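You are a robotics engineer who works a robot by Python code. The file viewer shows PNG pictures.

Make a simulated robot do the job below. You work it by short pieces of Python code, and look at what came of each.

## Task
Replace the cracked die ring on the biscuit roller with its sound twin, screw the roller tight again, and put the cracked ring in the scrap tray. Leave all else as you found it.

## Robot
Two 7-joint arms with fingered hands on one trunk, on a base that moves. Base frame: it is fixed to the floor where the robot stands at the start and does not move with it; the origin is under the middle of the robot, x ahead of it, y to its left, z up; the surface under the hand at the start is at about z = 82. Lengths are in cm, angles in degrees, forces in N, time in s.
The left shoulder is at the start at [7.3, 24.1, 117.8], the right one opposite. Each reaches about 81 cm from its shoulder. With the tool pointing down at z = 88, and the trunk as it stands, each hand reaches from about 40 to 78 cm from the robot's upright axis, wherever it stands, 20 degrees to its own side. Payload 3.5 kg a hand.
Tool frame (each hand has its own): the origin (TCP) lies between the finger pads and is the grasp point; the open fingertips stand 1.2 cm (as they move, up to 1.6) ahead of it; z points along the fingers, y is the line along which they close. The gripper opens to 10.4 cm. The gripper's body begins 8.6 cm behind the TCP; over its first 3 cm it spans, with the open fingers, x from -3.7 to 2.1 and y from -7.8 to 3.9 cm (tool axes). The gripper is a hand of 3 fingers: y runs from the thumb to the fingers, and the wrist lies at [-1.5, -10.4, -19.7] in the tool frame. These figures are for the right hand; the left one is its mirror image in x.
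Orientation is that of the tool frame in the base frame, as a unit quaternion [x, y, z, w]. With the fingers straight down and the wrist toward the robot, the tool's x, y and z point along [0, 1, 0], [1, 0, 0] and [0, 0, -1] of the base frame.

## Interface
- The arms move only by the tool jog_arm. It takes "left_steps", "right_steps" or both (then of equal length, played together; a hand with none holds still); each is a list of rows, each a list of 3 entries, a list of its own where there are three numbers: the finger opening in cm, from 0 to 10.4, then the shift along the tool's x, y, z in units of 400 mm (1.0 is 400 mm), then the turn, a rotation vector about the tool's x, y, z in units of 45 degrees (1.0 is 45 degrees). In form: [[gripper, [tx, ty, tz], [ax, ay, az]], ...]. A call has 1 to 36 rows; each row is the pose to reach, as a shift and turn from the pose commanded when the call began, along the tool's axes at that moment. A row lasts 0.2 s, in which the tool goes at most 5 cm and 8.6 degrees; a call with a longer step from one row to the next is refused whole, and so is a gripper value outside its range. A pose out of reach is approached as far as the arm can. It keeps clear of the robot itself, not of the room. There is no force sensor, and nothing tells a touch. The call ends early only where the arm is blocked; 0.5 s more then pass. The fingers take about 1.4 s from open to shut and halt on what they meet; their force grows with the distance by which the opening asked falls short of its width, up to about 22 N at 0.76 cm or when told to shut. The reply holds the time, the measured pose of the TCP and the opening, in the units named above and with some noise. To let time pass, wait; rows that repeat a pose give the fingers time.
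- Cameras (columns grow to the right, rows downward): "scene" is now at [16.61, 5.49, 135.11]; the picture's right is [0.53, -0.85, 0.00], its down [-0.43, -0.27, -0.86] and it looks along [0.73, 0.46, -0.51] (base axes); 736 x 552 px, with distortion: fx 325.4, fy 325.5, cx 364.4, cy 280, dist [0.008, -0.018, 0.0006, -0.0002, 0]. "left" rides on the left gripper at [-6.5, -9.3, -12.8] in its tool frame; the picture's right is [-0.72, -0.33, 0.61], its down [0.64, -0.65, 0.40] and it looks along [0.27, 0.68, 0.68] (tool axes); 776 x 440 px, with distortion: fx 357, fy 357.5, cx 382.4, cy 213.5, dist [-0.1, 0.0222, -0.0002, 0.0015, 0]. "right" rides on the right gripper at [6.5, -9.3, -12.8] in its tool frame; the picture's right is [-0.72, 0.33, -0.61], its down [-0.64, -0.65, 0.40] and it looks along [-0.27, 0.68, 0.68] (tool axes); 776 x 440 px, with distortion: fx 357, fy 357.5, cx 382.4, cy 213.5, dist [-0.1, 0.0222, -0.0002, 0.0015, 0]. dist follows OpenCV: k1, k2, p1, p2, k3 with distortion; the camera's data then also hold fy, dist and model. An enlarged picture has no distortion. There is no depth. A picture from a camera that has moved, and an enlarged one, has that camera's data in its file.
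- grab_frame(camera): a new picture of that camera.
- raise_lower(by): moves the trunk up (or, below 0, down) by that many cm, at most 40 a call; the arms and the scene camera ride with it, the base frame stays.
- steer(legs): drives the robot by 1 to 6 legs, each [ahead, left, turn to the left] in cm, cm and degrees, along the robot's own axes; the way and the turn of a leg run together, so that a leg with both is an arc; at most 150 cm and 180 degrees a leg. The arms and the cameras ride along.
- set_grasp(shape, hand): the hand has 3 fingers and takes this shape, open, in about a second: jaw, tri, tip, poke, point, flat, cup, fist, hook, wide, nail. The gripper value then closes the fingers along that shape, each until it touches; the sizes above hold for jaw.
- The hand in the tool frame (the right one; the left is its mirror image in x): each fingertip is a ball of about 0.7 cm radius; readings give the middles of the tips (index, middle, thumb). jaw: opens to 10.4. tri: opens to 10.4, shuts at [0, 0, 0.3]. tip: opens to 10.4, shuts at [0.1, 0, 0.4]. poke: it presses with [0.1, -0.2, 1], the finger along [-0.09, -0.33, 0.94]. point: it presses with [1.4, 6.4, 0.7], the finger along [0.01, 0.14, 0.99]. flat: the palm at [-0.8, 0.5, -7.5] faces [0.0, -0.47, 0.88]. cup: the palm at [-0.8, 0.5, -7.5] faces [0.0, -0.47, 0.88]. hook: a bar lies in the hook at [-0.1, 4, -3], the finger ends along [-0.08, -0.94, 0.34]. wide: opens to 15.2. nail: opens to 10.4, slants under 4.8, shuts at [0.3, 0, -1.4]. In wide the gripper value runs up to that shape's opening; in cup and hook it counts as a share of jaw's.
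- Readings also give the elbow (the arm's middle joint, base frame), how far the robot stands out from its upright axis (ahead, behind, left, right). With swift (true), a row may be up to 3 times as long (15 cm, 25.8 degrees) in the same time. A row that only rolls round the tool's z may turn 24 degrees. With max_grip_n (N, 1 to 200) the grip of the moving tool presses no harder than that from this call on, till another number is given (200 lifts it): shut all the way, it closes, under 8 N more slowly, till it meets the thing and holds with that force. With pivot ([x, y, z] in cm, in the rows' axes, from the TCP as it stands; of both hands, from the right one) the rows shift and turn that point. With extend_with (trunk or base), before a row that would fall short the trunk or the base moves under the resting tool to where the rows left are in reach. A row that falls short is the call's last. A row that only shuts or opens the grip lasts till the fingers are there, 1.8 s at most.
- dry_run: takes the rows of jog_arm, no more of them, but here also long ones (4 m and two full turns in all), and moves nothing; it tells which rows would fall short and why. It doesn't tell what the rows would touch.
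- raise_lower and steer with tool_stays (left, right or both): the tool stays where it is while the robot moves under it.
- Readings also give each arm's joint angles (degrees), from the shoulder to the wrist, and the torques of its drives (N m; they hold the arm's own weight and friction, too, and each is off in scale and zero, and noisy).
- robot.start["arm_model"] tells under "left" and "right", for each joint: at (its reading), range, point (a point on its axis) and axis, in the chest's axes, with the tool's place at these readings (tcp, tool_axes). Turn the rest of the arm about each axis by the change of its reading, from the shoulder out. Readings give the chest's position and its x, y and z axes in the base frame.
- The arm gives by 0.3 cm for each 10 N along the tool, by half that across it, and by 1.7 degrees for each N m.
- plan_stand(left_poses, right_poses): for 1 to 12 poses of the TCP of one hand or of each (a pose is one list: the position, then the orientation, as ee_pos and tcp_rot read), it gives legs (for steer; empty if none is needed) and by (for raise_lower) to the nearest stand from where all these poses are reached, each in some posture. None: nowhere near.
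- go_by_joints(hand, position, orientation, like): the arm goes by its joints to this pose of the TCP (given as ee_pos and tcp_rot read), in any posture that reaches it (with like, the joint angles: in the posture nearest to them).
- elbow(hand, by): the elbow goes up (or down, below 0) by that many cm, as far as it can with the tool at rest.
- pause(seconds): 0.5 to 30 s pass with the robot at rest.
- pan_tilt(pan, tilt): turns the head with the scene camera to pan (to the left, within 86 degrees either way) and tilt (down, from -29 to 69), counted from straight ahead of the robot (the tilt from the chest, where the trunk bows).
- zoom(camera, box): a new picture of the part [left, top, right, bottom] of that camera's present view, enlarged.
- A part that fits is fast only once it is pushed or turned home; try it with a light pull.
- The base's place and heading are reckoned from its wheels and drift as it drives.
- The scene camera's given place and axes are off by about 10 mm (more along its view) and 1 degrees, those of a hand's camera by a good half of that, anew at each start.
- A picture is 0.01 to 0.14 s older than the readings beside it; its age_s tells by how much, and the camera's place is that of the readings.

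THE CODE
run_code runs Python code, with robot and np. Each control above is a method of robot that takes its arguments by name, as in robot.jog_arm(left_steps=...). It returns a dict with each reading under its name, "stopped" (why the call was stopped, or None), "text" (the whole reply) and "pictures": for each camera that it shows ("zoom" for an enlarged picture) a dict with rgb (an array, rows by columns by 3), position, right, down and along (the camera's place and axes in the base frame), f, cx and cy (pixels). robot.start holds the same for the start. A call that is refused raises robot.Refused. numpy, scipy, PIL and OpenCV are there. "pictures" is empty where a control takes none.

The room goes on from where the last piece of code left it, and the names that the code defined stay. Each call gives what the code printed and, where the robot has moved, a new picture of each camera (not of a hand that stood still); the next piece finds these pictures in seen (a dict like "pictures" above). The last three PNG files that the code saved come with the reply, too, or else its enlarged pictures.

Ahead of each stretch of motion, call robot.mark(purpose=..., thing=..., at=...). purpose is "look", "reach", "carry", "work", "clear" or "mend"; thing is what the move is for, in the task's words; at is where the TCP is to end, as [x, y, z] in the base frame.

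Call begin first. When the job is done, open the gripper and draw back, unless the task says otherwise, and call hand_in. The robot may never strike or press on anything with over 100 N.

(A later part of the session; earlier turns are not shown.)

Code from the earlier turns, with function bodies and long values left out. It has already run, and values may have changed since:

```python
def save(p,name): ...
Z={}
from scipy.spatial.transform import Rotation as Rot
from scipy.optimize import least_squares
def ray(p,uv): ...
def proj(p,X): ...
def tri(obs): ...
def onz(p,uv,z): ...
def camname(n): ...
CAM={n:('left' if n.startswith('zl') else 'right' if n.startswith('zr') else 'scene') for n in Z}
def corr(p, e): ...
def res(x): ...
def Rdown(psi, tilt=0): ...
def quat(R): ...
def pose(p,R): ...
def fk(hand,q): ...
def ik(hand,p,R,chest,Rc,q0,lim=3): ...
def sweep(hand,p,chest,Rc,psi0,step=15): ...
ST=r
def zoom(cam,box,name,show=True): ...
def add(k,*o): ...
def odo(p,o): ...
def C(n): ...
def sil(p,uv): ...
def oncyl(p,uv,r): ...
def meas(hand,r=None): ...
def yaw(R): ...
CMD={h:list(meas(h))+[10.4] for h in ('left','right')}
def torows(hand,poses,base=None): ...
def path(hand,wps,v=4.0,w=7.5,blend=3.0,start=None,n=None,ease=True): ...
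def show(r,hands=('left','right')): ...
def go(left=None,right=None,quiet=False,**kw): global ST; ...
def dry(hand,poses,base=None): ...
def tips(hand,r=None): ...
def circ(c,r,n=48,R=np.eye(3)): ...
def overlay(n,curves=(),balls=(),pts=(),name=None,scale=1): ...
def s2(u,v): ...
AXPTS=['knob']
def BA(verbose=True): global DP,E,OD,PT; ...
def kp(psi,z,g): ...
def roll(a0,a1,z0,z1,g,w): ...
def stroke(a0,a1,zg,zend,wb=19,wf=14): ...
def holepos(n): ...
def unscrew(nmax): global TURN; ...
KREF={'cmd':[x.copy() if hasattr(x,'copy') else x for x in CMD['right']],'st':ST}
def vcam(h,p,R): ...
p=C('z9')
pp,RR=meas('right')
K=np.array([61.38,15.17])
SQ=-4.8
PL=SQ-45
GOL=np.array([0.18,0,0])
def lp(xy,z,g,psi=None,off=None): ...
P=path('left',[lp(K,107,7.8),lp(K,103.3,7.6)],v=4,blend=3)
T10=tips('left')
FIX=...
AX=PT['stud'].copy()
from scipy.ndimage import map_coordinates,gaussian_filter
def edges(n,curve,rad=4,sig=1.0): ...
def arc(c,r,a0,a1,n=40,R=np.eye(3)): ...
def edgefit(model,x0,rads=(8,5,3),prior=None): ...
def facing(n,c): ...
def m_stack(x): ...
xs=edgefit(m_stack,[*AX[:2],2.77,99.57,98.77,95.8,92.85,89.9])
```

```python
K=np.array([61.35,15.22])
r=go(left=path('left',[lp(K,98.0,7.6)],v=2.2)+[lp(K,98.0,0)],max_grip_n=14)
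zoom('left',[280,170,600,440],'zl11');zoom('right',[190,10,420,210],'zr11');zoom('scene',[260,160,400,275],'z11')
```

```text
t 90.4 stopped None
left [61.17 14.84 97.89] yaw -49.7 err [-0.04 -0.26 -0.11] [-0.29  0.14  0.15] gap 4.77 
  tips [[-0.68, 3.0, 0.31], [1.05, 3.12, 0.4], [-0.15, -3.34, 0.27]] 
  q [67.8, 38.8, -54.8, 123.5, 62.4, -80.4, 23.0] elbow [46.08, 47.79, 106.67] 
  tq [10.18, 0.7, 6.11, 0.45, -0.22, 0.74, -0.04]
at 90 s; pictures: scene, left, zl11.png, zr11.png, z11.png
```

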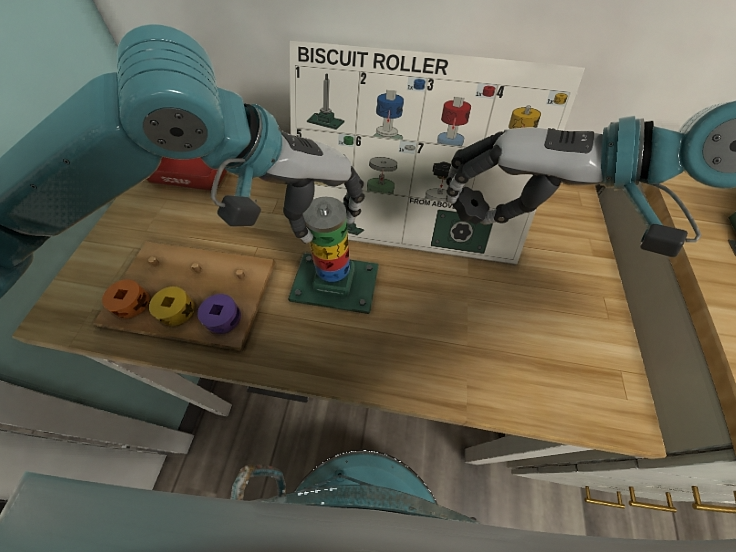

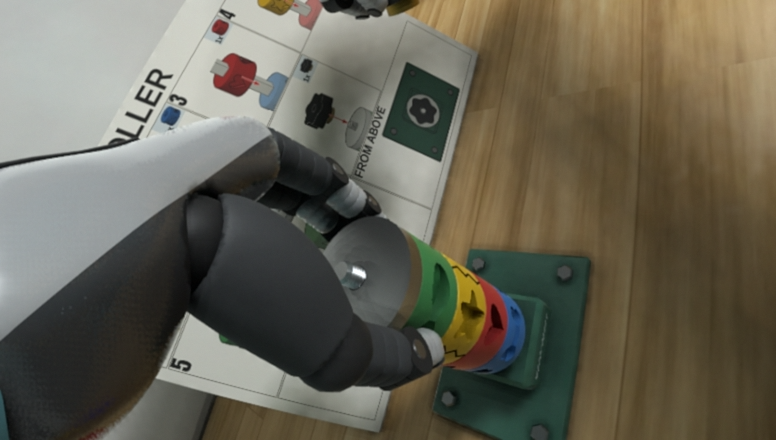

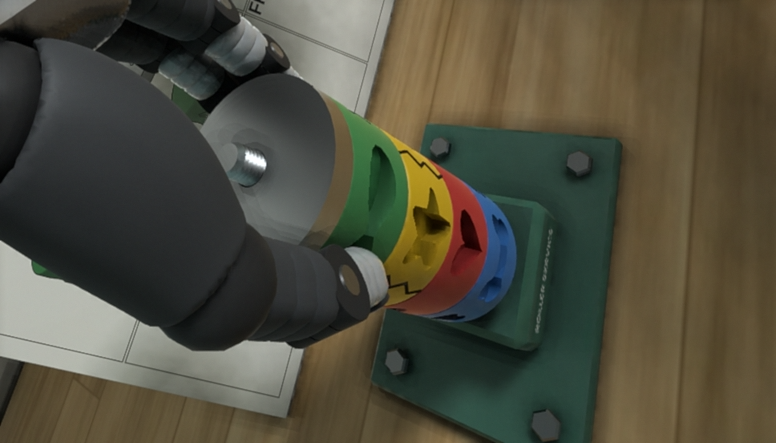

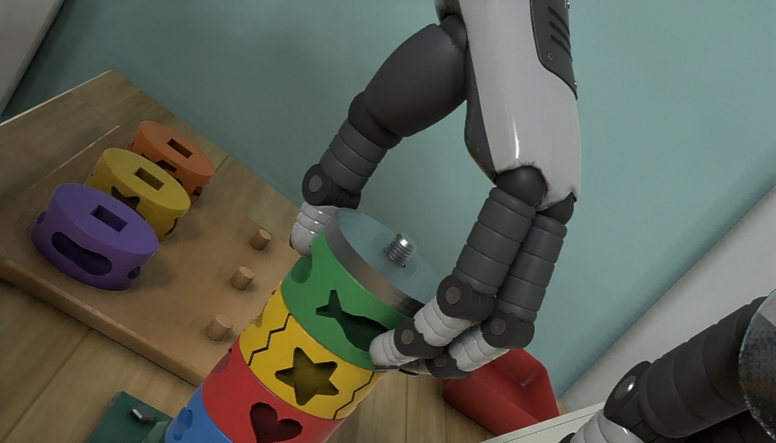

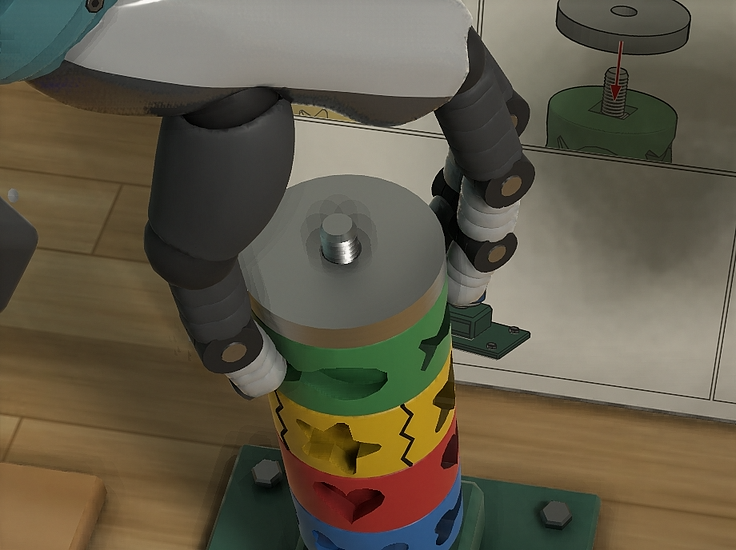

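```python
GREF={'cmd':[x.copy() if hasattr(x,'copy') else x for x in CMD['left']],'st':ST}
robot.mark(purpose='carry',thing='green die ring with the washer: park on a free peg',at=[60.4,31.2,85.2])
r=go(left=path('left',[lp(K,104.0,0)],v=1.0))
zoom('left',[280,170,600,440],'zl12');zoom('right',[190,10,420,210],'zr12');zoom('scene',[260,160,400,275],'z12')
```

```text
t 92.4 stopped None
left [ 61.27  15.08 103.97] yaw -49.7 err [ 0.06 -0.02 -0.03] [-0.29  0.14  0.15] gap 4.75 
  tips [[-0.68, 3.0, 0.31], [1.05, 3.12, 0.4], [-0.03, -3.3, 0.34]] 
  q [75.8, 36.7, -50.7, 121.9, 70.3, -87.0, 24.5] elbow [48.2, 46.92, 110.02] 
  tq [11.91, -0.24, 6.56, -0.3, -0.12, 0.93, -0.06]
at 92 s; pictures: scene, left, zl12.png, zr12.png, z12.png
```

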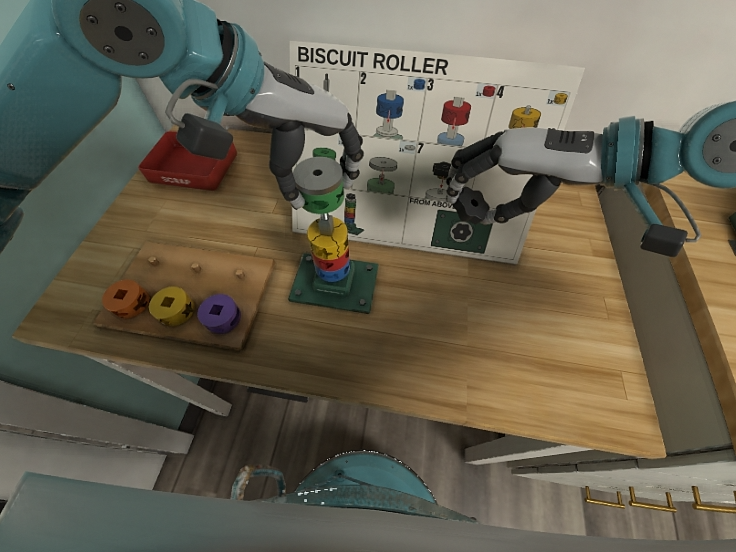

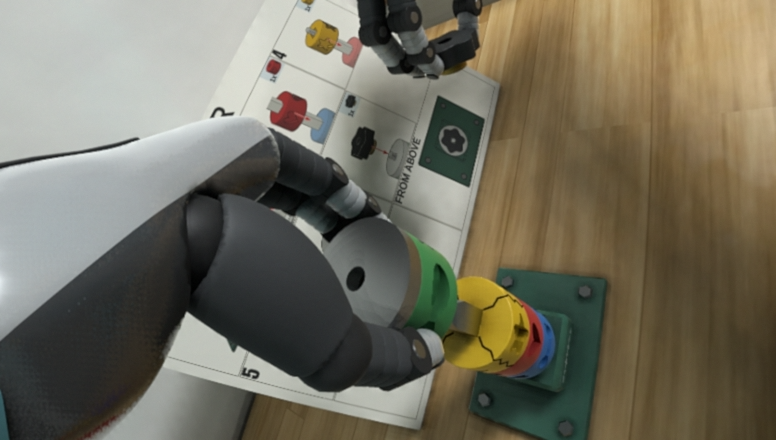

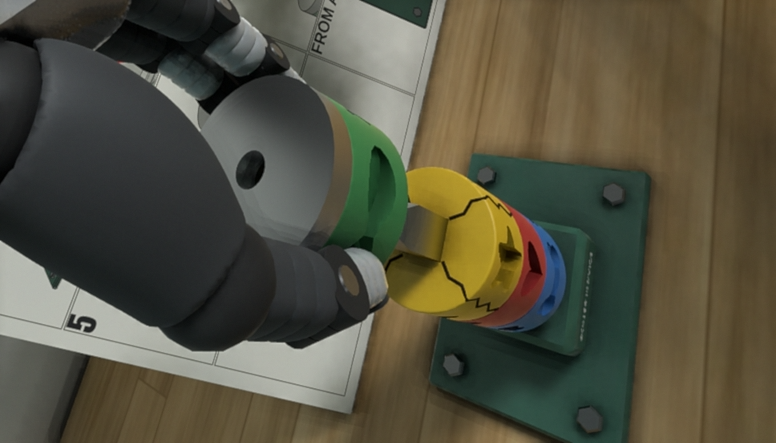

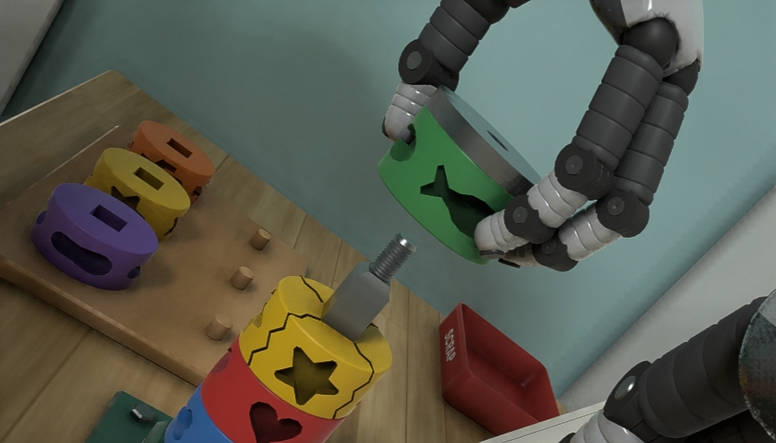

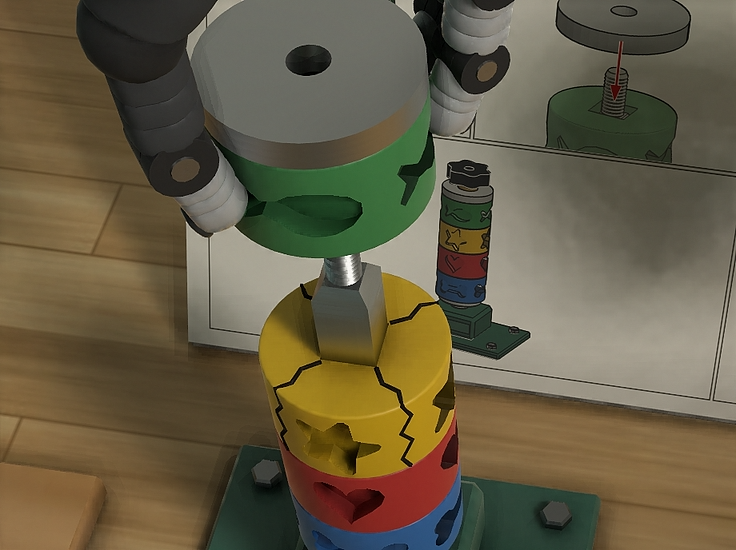

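```python
def inhand(n,x0,top=0.8,rng=None):
    """washer/ring top circle and bottom arc seen by the left camera -> centre of the top face in the tool frame"""
    pp,RR=meas('left');a=facing(n,pp)
    def m(x):
        c=pp+RR@x[:3]
        return [(n,arc(c,2.8,a-15,a+185,90)),(n,arc(c-[0,0,3+top],2.8,a-5,a+70,40))]
    x=edgefit(m,x0);return x,m(x)
xg,M=inhand('zl12',[0.3,-0.1,-1.9]);print('washer top in tool',xg)
overlay('zl12',[c for _,c in M])
OG=np.array([0.3,-0.12,0])
p3=PT['peg3']
P=path('left',[lp([60.9,23.5],104,0,off=OG),lp(p3,98,0,off=OG),lp(p3,87.3,0,off=OG)],v=3.0,blend=5)
P+=[lp(p3,z,0,off=OG) for z in (86.6,85.9,85.35,85.15)]
r=go(left=P)
zoom('left',[280,170,600,440],'zl13');zoom('scene',[170,220,300,320],'z13')
```

```text
fit n 123 median |res| 0.27 px
washer top in tool [ 0.48  0.04 -1.9 ]
t 96.1 stopped None
left [60.35 31.02 85.09] yaw -49.7 err [-0.04 -0.03 -0.06] [0.07 0.15 0.15] gap 4.71 
  tips [[-0.68, 3.0, 0.31], [1.05, 3.12, 0.4], [-0.03, -3.3, 0.34]] 
  q [40.9, 65.7, -47.9, 118.0, 70.1, -52.0, -6.7] elbow [33.14, 57.4, 106.8] 
  tq [8.26, 5.25, 6.43, 0.91, 0.05, 0.85, -0.1]
at 96 s; pictures: scene, left, zl12_o.png, zl13.png, z13.png
```

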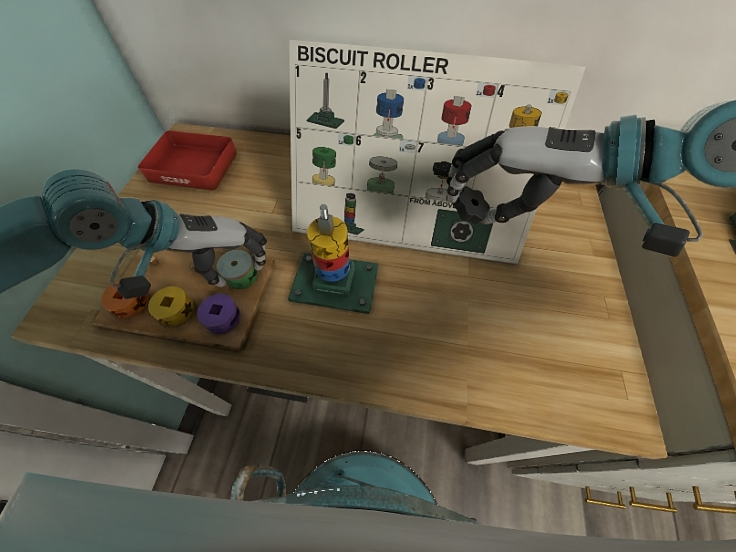

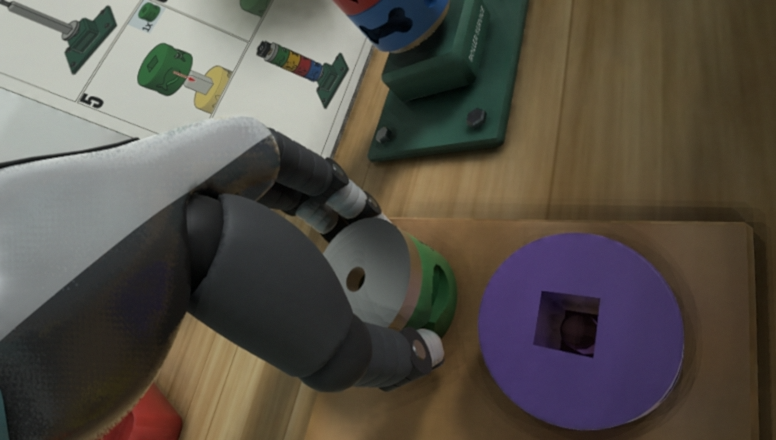

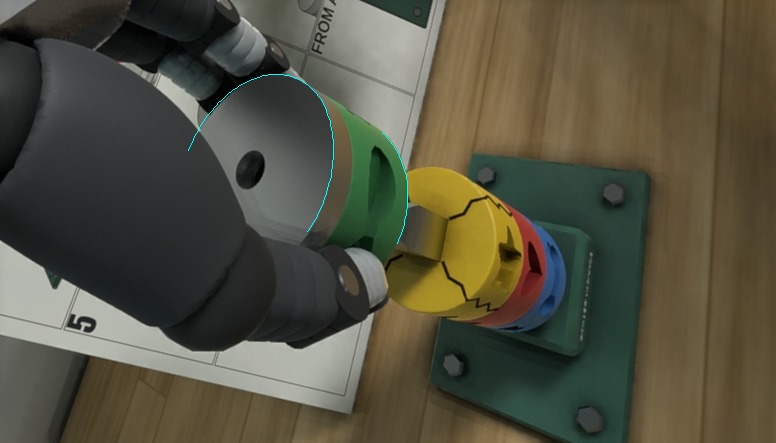

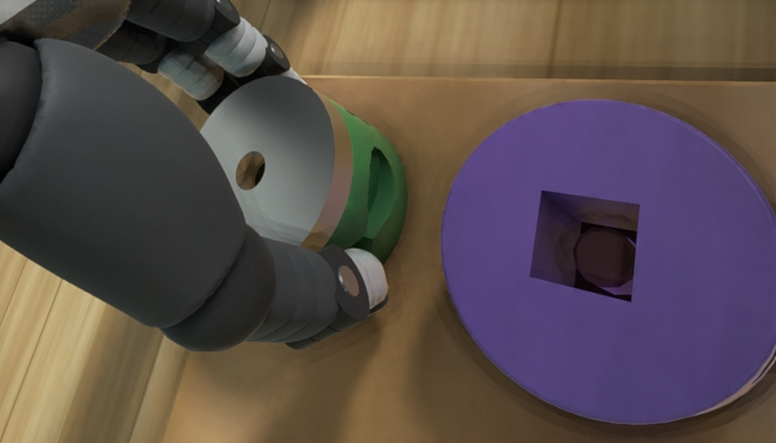

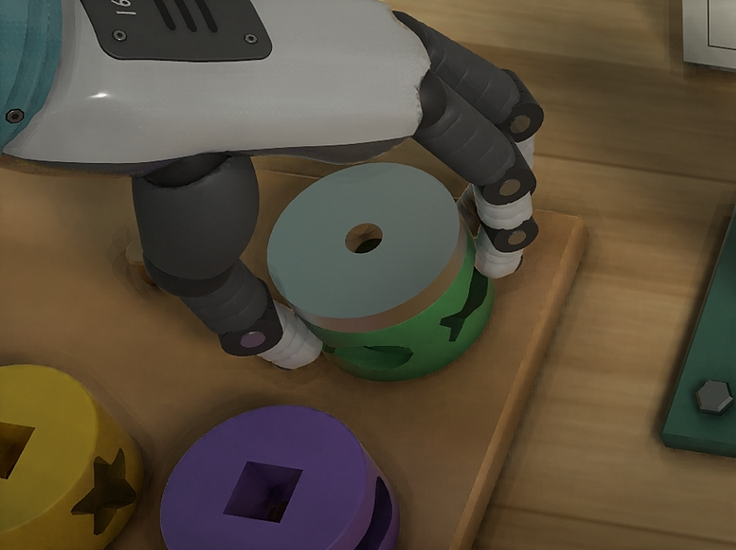

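```python
Z['l13']=seen['left'];CAM['l13']='left'
xp=edgefit(lambda x:[('l13',arc(x,2.77,0,360,100))],PT['pur'],rads=(10,6,3));print('purple top',xp,'green top in hand',meas('left')[0][2]+1.1)
c=vcam('right',*meas('right',KREF['st']))
o,d=ray(c,(581,137))
for y in (66,70,74,78): print('door knob if y=',y,o+d*(y-o[1])/d[1])
print('floor pts from right cam',onz(c,(326,133),0),onz(c,(335,133),0),onz(c,(341,60),0))
for uv in [(193,436),(188,453),(165,455),(180,425)]: print('s2 floor',onz(C('s2'),uv,0))
print(ST['stands out'],ST['robot x, y, heading'])
Rc=np.array(ST['chest axes']).T;ch=np.array(ST['chest position']);q=np.array(ST['left_joint angles'])
print('model',Rc@fk('left',q)[0]+ch,Rc@fk('left',q)[2][3]+ch)
for nm,ps in (('peg2',lp(PT['peg2'],85.1,0)),('spare',lp(PT['yel'],85.1,0)),('spare up',lp(PT['yel'],90,0))):
    q2,e=ik('left',ps[0],ps[1],ch,Rc,q);print(nm,q2,e,Rc@fk('left',q2)[2][3]+ch)
```

```text
fit n 99 median |res| 0.25 px
purple top [52.67 32.02 86.18] green top in hand 86.19
door knob if y= 66 [ 31.11  66.   101.99]
door knob if y= 70 [ 28.83  70.   101.1 ]
door knob if y= 74 [ 26.54  74.   100.22]
door knob if y= 78 [24.26 78.   99.33]
floor pts from right cam [-47.92  79.19   0.  ] [-50.09  84.44   0.  ] [-108.36   91.99    0.  ]
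s2 floor [40.19 71.01  0.  ]
s2 floor [34.66 70.84  0.  ]
s2 floor [33.26 78.81  0.  ]
s2 floor [43.35 77.17  0.  ]
[50.1, 24.0, 58.1, 55.3] [16.5, 6.99, -0.1]
model [60.45 30.95 85.06] [ 33.19  57.4  106.67]
peg2 [ 36.9   74.77 -43.98 109.27  88.66 -46.79 -27.5 ] 0.0008510457711423939 [ 30.38  59.37 110.08]
spare [ 35.4   92.56 -56.48 123.9   91.71 -29.37 -26.45] 0.0015435970406885964 [ 25.77  61.03 117.55]
spare up [ 42.77  97.15 -55.71 127.72  97.95 -34.75 -26.26] 0.0015404143004960097 [ 24.43  61.02 119.83]
at 96 s; pictures: none, as the robot has not moved
```

```python
GPARK={'cmd':[x.copy() if hasattr(x,'copy') else x for x in CMD['left']],'st':ST}
K=np.array([61.41,15.20]);GOL=np.array([0.25,-0.05,0])
c=CMD['left']
robot.mark(purpose='clear',thing='green die ring with the washer',at=[60.4,31.1,85.2])
go(left=[(c[0],c[1],7.6)],quiet=True)
robot.mark(purpose='reach',thing='cracked die ring',at=[61.25,15.0,95.1])
P=path('left',[(c[0]+[0,0,9],c[1],7.6),lp([61,24],103.5,7.6),lp(K,103.5,7.6),lp(K,95.1,7.6)],v=3.5,blend=3)
r=go(left=P+[lp(K,95.1,0)],max_grip_n=14)
zoom('left',[280,170,600,440],'zl14');zoom('right',[190,10,420,210],'zr14');zoom('scene',[190,170,390,320],'z14')
```

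```text
t 102.2 stopped None
left [61.2  14.84 95.14] yaw -49.8 err [-0.05 -0.16  0.04] [0.22 0.08 0.04] gap 4.87 
  tips [[-0.54, 2.84, 0.33], [1.15, 3.06, 0.37], [-0.01, -3.6, 0.25]] 
  q [64.2, 38.8, -56.3, 122.9, 58.6, -78.0, 21.9] elbow [45.38, 47.94, 105.02] 
  tq [9.89, 1.62, 5.88, 1.09, -0.12, 0.63, -0.04]
at 102 s; pictures: scene, left, zl14.png, zr14.png, z14.png
```

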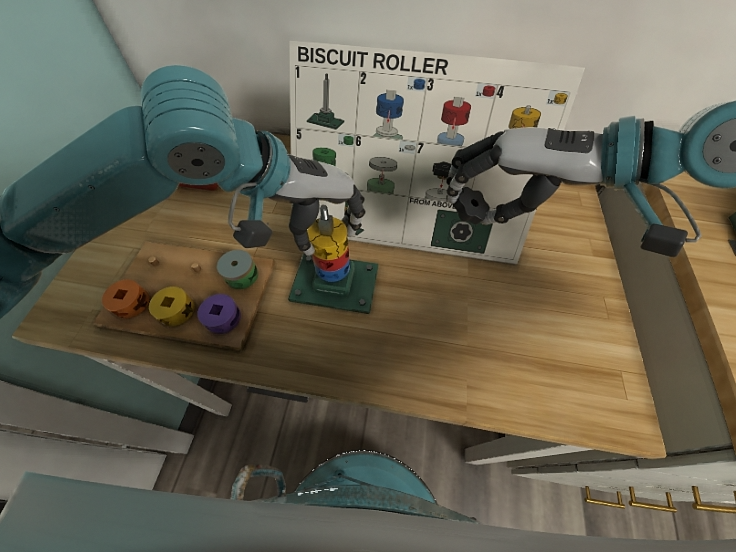

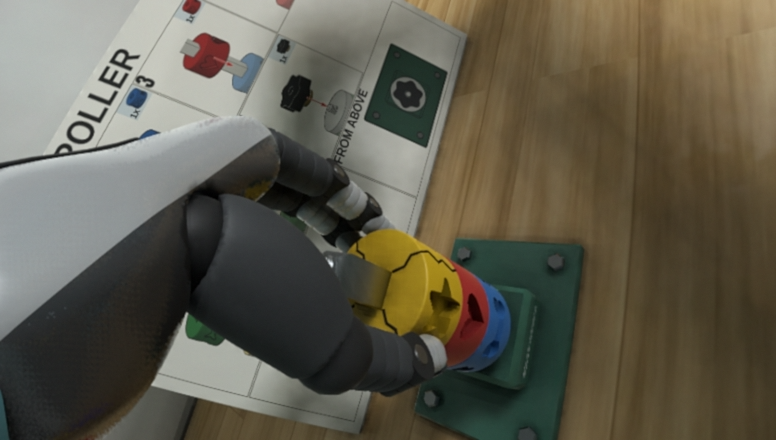

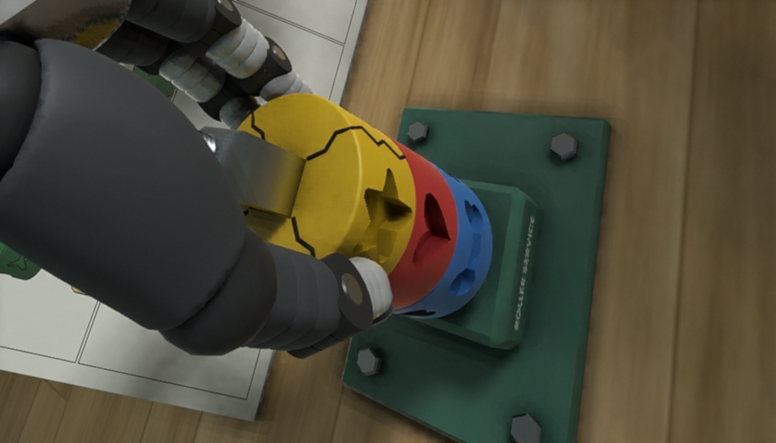

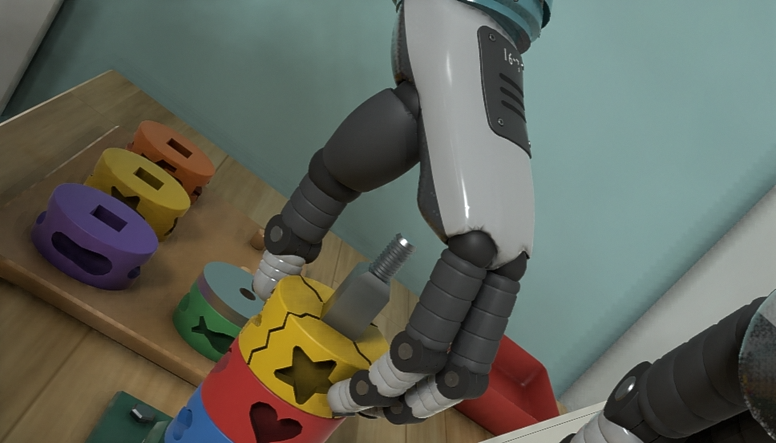

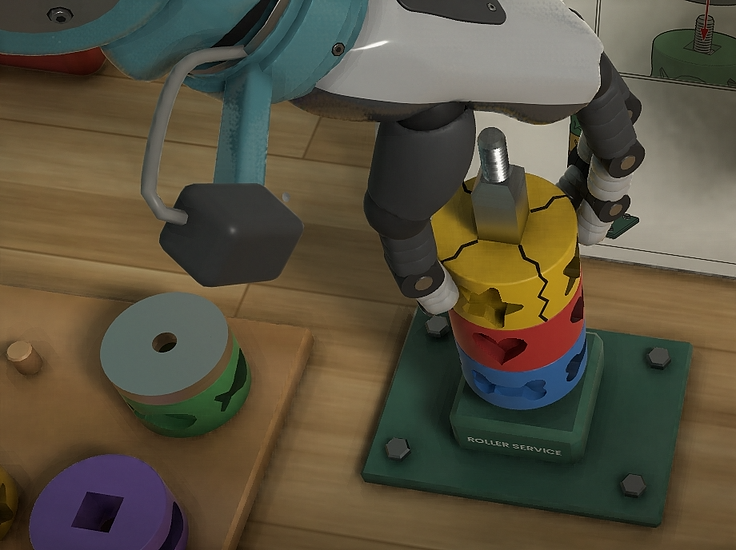

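```python
YREF={'cmd':[x.copy() if hasattr(x,'copy') else x for x in CMD['left']],'st':ST}
def inhand(n,x0,top=0.8,st=None,bot=True):
    pp,RR=meas('left',st);a=facing(n,pp)
    def m(x):
        c=pp+RR@x[:3]
        return [(n,arc(c,2.8 if top else 2.77,a-15,a+170,90))]+([(n,arc(c-[0,0,3+top-0.03],2.79,a-5,a+70,40))] if bot else [])
    x=edgefit(m,x0);return x,m(x)
xy0,M=inhand('zl14',[0.4,-0.1,-0.9],top=0);pp,RR=meas('left');print('on shaft',xy0,pp+RR@xy0)
robot.mark(purpose='carry',thing='cracked die ring: park on a free peg',at=[61.0,39.0,85.3])
r=go(left=path('left',[lp(K,104.0,0)],v=1.3))
zoom('left',[280,170,600,440],'zl15');zoom('right',[190,10,420,210],'zr15');zoom('scene',[260,160,400,275],'z15')
xy1,M=inhand('zl15',xy0,top=0);print('free',xy1)
YFREE={'cmd':[x.copy() if hasattr(x,'copy') else x for x in CMD['left']],'st':ST}
```

```text
fit n 121 median |res| 0.47 px
on shaft [ 0.44 -0.19 -0.84] [61.41 15.26 95.98]
t 104.4 stopped None
left [ 61.4   15.08 103.93] yaw -49.7 err [ 0.15  0.08 -0.07] [0.07 0.15 0.15] gap 4.71 
  tips [[-0.54, 2.84, 0.33], [1.05, 2.96, 0.41], [-0.05, -3.5, 0.31]] 
  q [76.2, 36.7, -51.4, 121.8, 70.2, -86.9, 24.6] elbow [48.22, 46.98, 109.88] 
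  tq [11.32, -0.13, 6.3, -0.42, -0.06, 0.73, -0.06]
  fit n 121 median |res| 0.35 px
free [ 0.51 -0.13 -0.76]
at 104 s; pictures: scene, left, zl15.png, zr15.png, z15.png
```

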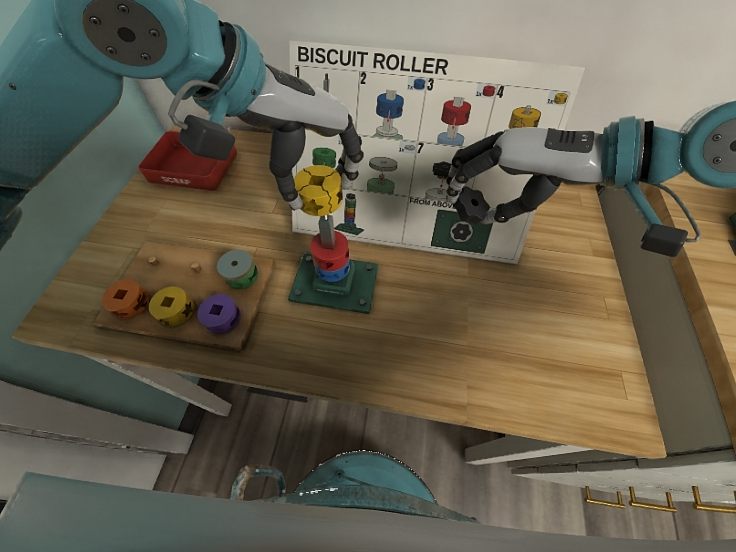

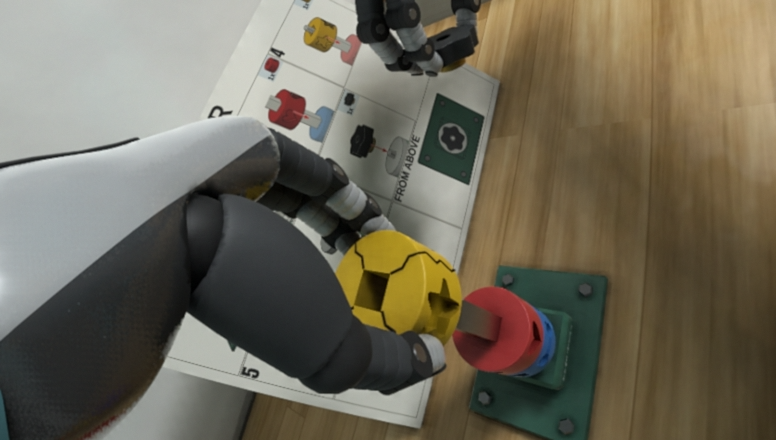

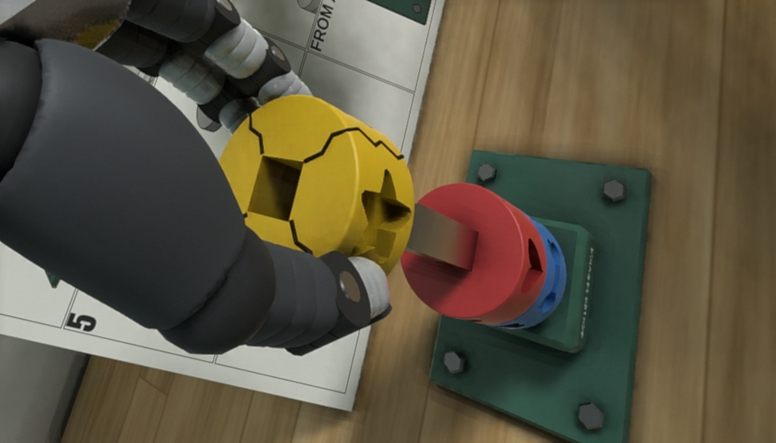

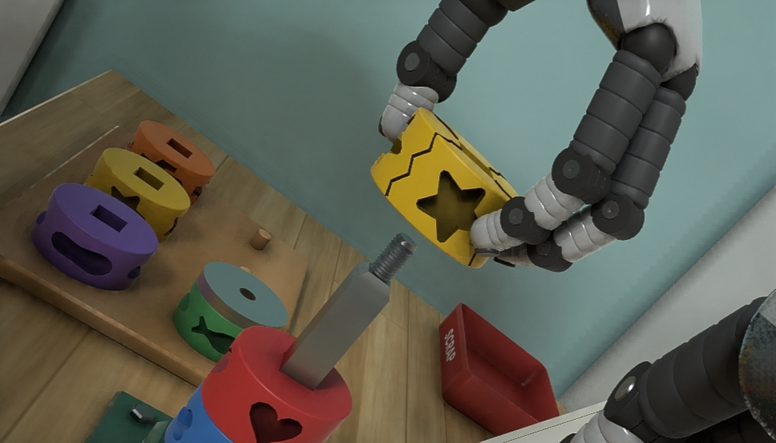

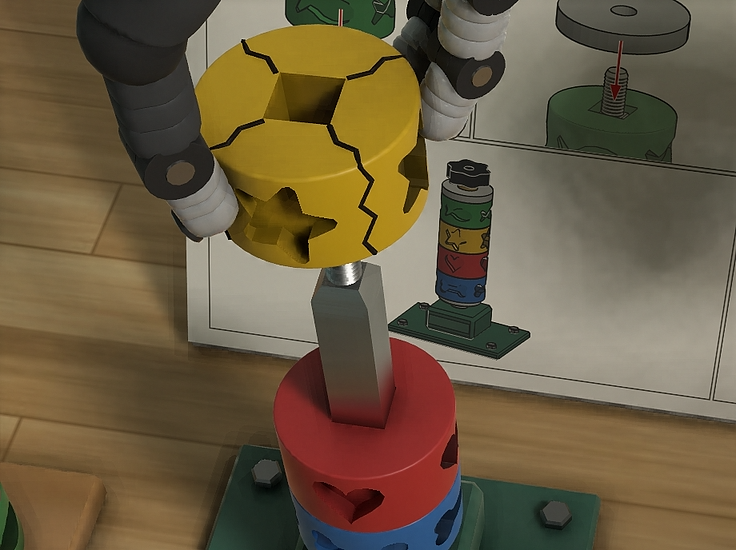

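```python
def ringmodel(x,specs,top=0,sq=True):
    """x: top-face centre (3), tilt rotvec x,y (deg), yaw (deg)"""
    R=Rot.from_rotvec([x[3],x[4],0],degrees=True).as_matrix();c=np.array(x[:3]);M=[]
    Ry=R@Rot.from_euler('z',x[5],degrees=True).as_matrix();h=0.81
    cs=[c+Ry@[a*h,b*h,0] for a,b in ((1,1),(-1,1),(-1,-1),(1,-1))]
    for n,t,b,s in specs:
        a=facing(n,c)
        for t0,t1 in t: M.append((n,arc(c,2.8 if top else 2.76,a+t0,a+t1,int((t1-t0)/3),R)))
        for b0,b1 in b: M.append((n,arc(c-R[:,2]*(3+top-0.04),2.79,a+b0,a+b1,int((b1-b0)/3),R)))
        if s:
            for i in range(4): M.append((n,np.linspace(cs[i],cs[(i+1)%4],14)[2:-2]))
    return M
def sqfit(obs,x0):
    def f(x):
        R=Rot.from_rotvec([x[3],x[4],0],degrees=True).as_matrix()@Rot.from_euler('z',x[5],degrees=True).as_matrix();r=[]
        for n,uvs in obs:
            cs=np.array([x[:3]+R@[a*.81,b*.81,0] for a,b in ((1,1),(-1,1),(-1,-1),(1,-1))])
            r.append((proj(C(n),cs)-np.array(uvs)).ravel())
        return np.concatenate(r)
    s=least_squares(f,x0);print('sq res',s.fun.round(1));return s.x
x0=sqfit([('z15',[(279,73),(264,119),(329,124),(347,79)]),('zl15',[(247,211),(290,220),(303,162),(263,155)])],[61.7,15.4,104.7,0,0,-5]);print(x0)
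SP=[('zl15',[(-15,170)],[(0,70)],1),('z15',[(-180,180)],[(-50,60)],1),('zr15',[(-70,30)],[(-70,20)],0)]
x1=edgefit(lambda x:ringmodel(x,SP),x0);print(x1)
for n in ('zl15','zr15','z15'): overlay(n,[c for m,c in ringmodel(x1,SP) if m==n])
```

```text
sq res [ 2.  -1.2  0.6 -2.   1.1 -0.9 -1.9 -1.5  2.3  0.3  0.8  1.5  2.3  0.1  0.9  1.1]
[ 61.55  15.58 104.79  -1.57   0.48  -4.06]
  fit n 324 median |res| 0.58 px
[ 61.49  15.59 104.85  -1.93   1.92  -4.25]
at 104 s; pictures: zl15_o.png, zr15_o.png, z15_o.png
```

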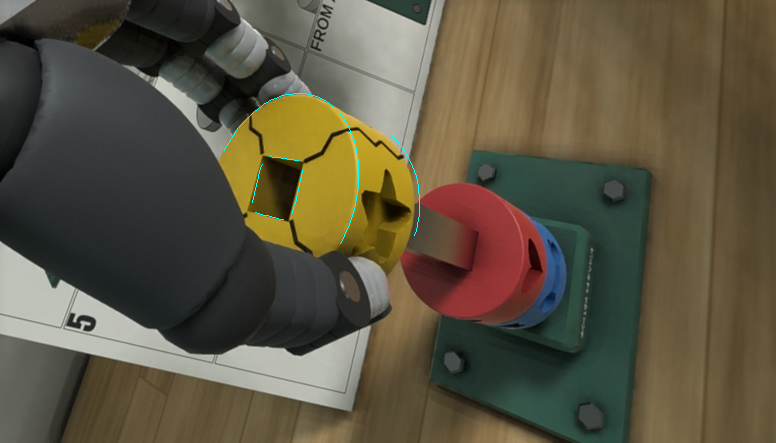

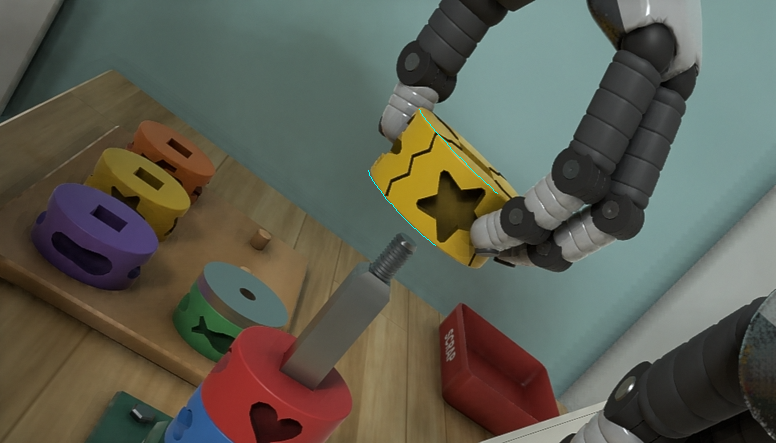

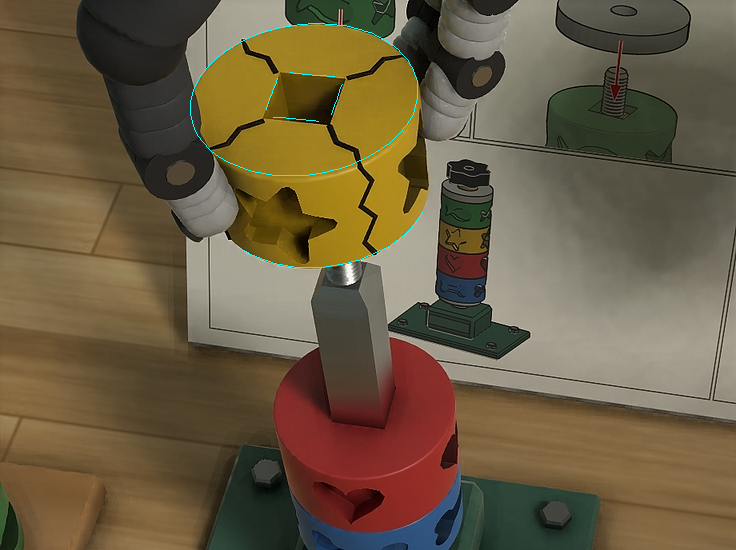

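```python
OY=np.array([0.42,-0.15,0]);p2=PT['peg2']
P=path('left',[lp([61.1,26],104,0,off=OY),lp(p2,97,0,off=OY),lp(p2,87.6,0,off=OY)],v=3.6,blend=5)
P+=[lp(p2,z,0,off=OY) for z in (86.9,86.2,85.65,85.42)]
r=go(left=P)
print(r['stands out'])
zoom('left',[280,130,776,440],'zl16');zoom('scene',[110,220,270,340],'z16')
print(inhand('zl16',xy1,top=0)[0])
```

```text
t 108.0 stopped None
left [61.09 38.8  85.29] yaw -49.8 err [ 0.13 -0.09 -0.13] [0.07 0.15 0.04] gap 4.7 
  tips [[-0.54, 2.84, 0.33], [1.05, 2.96, 0.41], [-0.05, -3.5, 0.31]] 
  q [35.9, 73.7, -42.2, 109.7, 86.9, -48.1, -25.9] elbow [30.39, 59.31, 109.69] 
  tq [6.64, 7.8, 6.43, 1.03, 0.26, 0.73, -0.01]
[50.3, 24.0, 59.5, 55.3]
  fit n 124 median |res| 0.34 px
[ 0.52 -0.06 -0.76]
at 108 s; pictures: scene, left, zl16.png, z16.png
```

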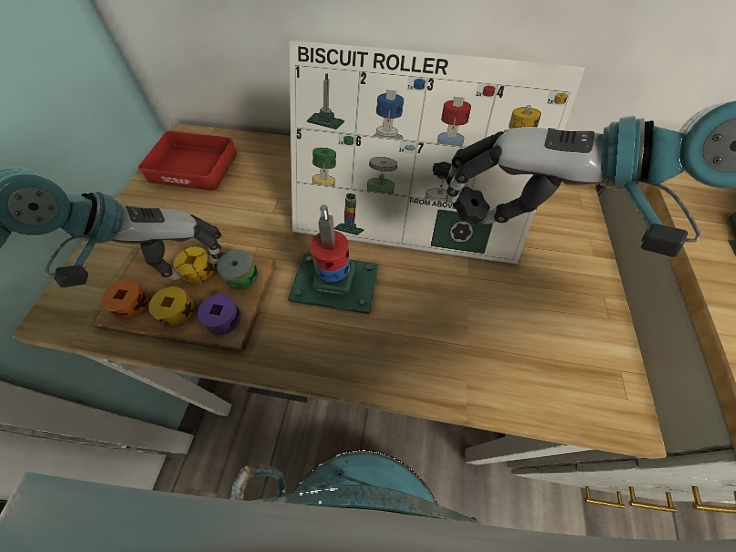

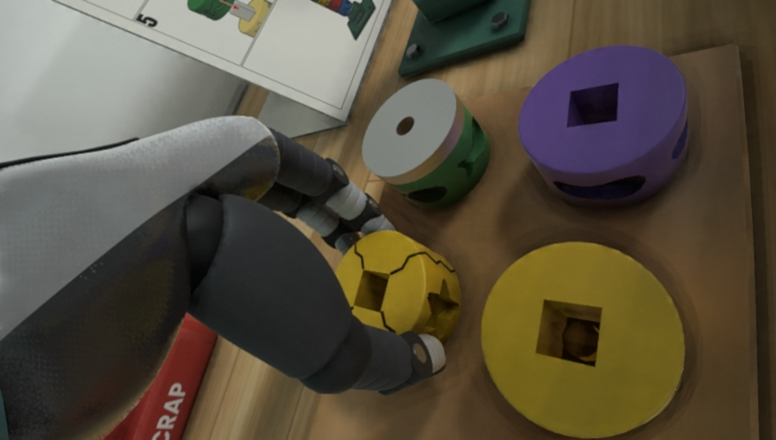

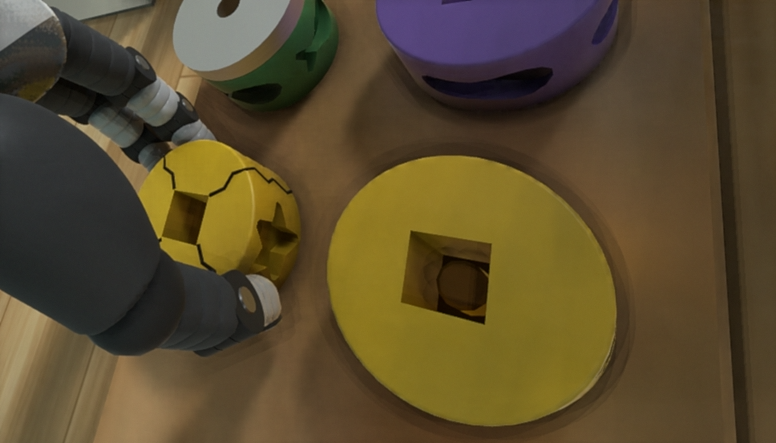

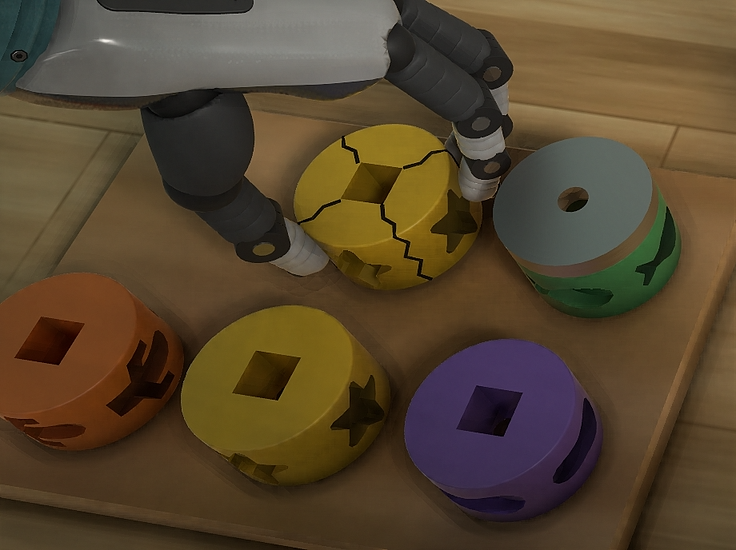

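```python
YPARK={'cmd':[x.copy() if hasattr(x,'copy') else x for x in CMD['left']],'st':ST}
xs_=edgefit(lambda x:ringmodel([x[0],x[1],x[2],0,0,x[3]],[('zl16',[(-180,180)],[],1)]),[*PT['yel'],-4.8],rads=(12,6,3));print('spare',xs_)
xs2=edgefit(lambda x:ringmodel([x[0],x[1],86.2,0,0,x[2]],[('z16',[(-180,180)],[],1)]),[*PT['yel'][:2],-4.8],rads=(8,5,3));print('spare scene',xs2)
```

```text
fit n 156 median |res| 0.27 px
spare [53.35 40.   86.2  -4.2 ]
  fit n 152 median |res| 0.50 px
spare scene [53.17 39.98 -4.69]
at 108 s; pictures: none, as the robot has not moved
```

```python
c=CMD['left'];SPX=np.array([53.28,40.0]);GOL=np.array([0.25,-0.05,0])
P=path('left',[(c[0]+[0,0,5.2],c[1],7.2),lp(SPX,90.6,7.2),lp(SPX,85.35,7.2)],v=2.4,blend=2.2,start=(c[0],c[1],7.2))
dry('left',P)
robot.mark(purpose='clear',thing='cracked die ring',at=[61.0,38.9,85.4])
go(left=[(c[0],c[1],7.2)],quiet=True)
robot.mark(purpose='reach',thing='sound twin die ring',at=[53.1,39.8,85.35])
r=go(left=P+[lp(SPX,85.35,0)],max_grip_n=14)
print(r['stands out'])
zoom('left',[280,170,600,440],'zl17');zoom('scene',[110,220,270,340],'z17')
print(inhand('zl17',xy1,top=0)[0])
```

```text
every row is in reach
left fingertips at the last pose, as now bent (base frame): [[54.5, 37.2, 84.9], [55.9, 38.2, 84.9], [50.9, 42.4, 85.0]]
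t 113.1 stopped None
left [53.18 39.76 85.32] yaw -49.5 err [ 0.06 -0.04 -0.03] [0.07 0.15 0.3 ] gap 4.84 
  tips [[-0.58, 2.87, 0.37], [1.23, 2.92, 0.4], [0.04, -3.5, 0.33]] 
  q [26.2, 92.4, -47.0, 123.9, 91.0, -29.7, -25.2] elbow [26.14, 61.05, 117.81] 
  tq [4.61, 8.34, 5.83, 0.24, 0.28, 0.65, -0.01]
[50.2, 24.0, 60.7, 55.3]
  fit n 116 median |res| 0.44 px
[ 0.21  0.04 -0.67]
at 113 s; pictures: scene, left, zl17.png, z17.png
```

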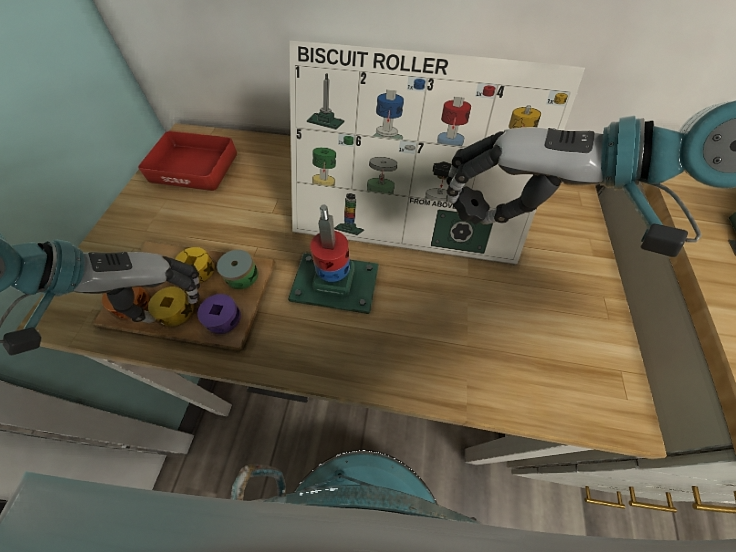

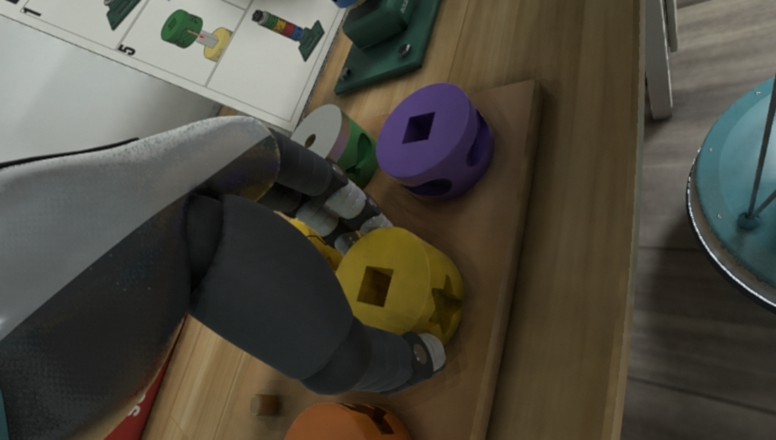

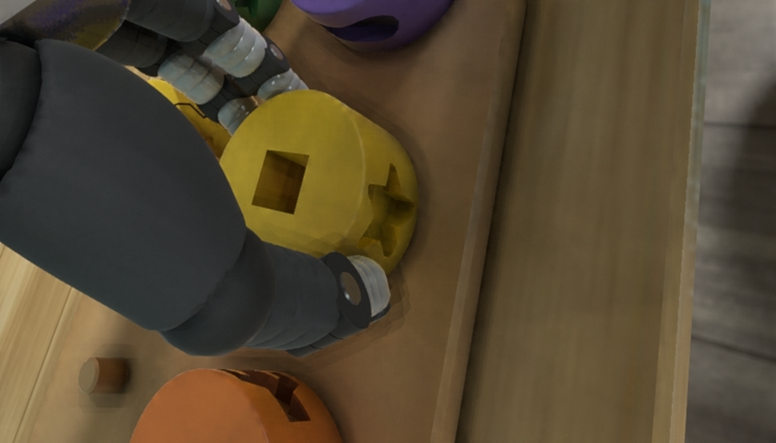

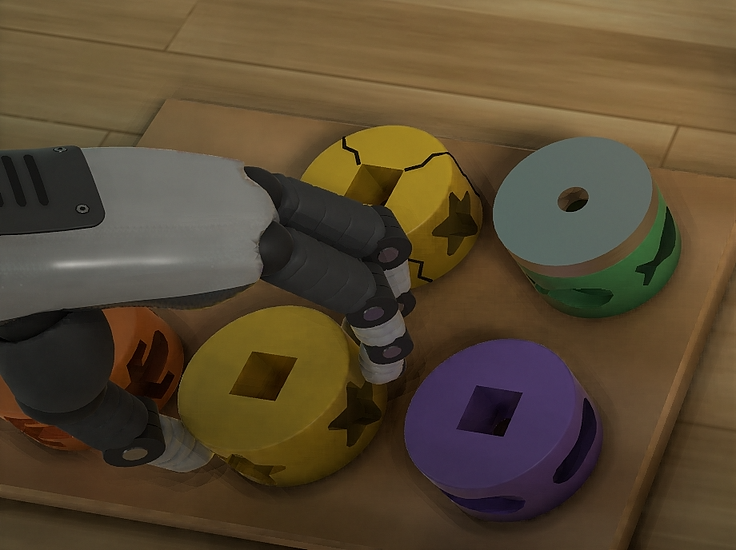

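```python
c=CMD['left'];ON=np.array([0.2,-0.03,0])
P=path('left',[(c[0]+[0,0,6.5],c[1],0),lp([58.5,25],104.3,0,off=ON),lp(K,104.0,0,off=ON)],v=3.2,blend=3.5)
dry('left',P)
robot.mark(purpose='carry',thing='sound twin die ring: onto the shaft',at=[61.25,15.05,95.3])
r=go(left=P)
zoom('left',[280,170,600,440],'zl18');zoom('right',[190,10,420,210],'zr18');zoom('scene',[260,160,400,275],'z18')
xn,M=inhand('zl18',[0.2,0,-0.7],top=0);pp,RR=meas('left');print(xn,pp+RR@xn)
SP=[('zl18',[(-15,170)],[(0,70)],1),('z18',[(-180,180)],[(-50,60)],1),('zr18',[(-70,30)],[(-70,20)],0)]
x2=edgefit(lambda x:ringmodel(x,SP),[*(pp+RR@xn),0,0,-4.5],rads=(10,6,3));print(x2)
```

```text
every row is in reach
left fingertips at the last pose, as now bent (base frame): [[62.8, 12.3, 103.5], [64.1, 13.5, 103.5], [59.1, 17.6, 103.6]]
t 116.4 stopped None
left [ 61.27  14.84 103.81] yaw -49.7 err [-0.01 -0.21 -0.19] [-0.18 -0.19  0.15] gap 4.75 
  tips [[-0.74, 2.84, 0.48], [1.12, 2.85, 0.39], [0.04, -3.5, 0.33]] 
  q [73.0, 35.0, -48.3, 122.3, 68.1, -89.1, 23.7] elbow [47.99, 46.25, 108.59] 
  tq [10.71, 0.32, 5.96, 0.33, -0.17, 0.86, -0.05]
  fit n 108 median |res| 0.42 px
[ 0.3  -0.31 -0.92] [ 61.3   15.28 104.73]
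  fit n 348 median |res| 0.49 px
[ 61.29  15.27 104.72  -0.79  -0.17  -4.5 ]
at 116 s; pictures: scene, left, zl18.png, zr18.png, z18.png
```

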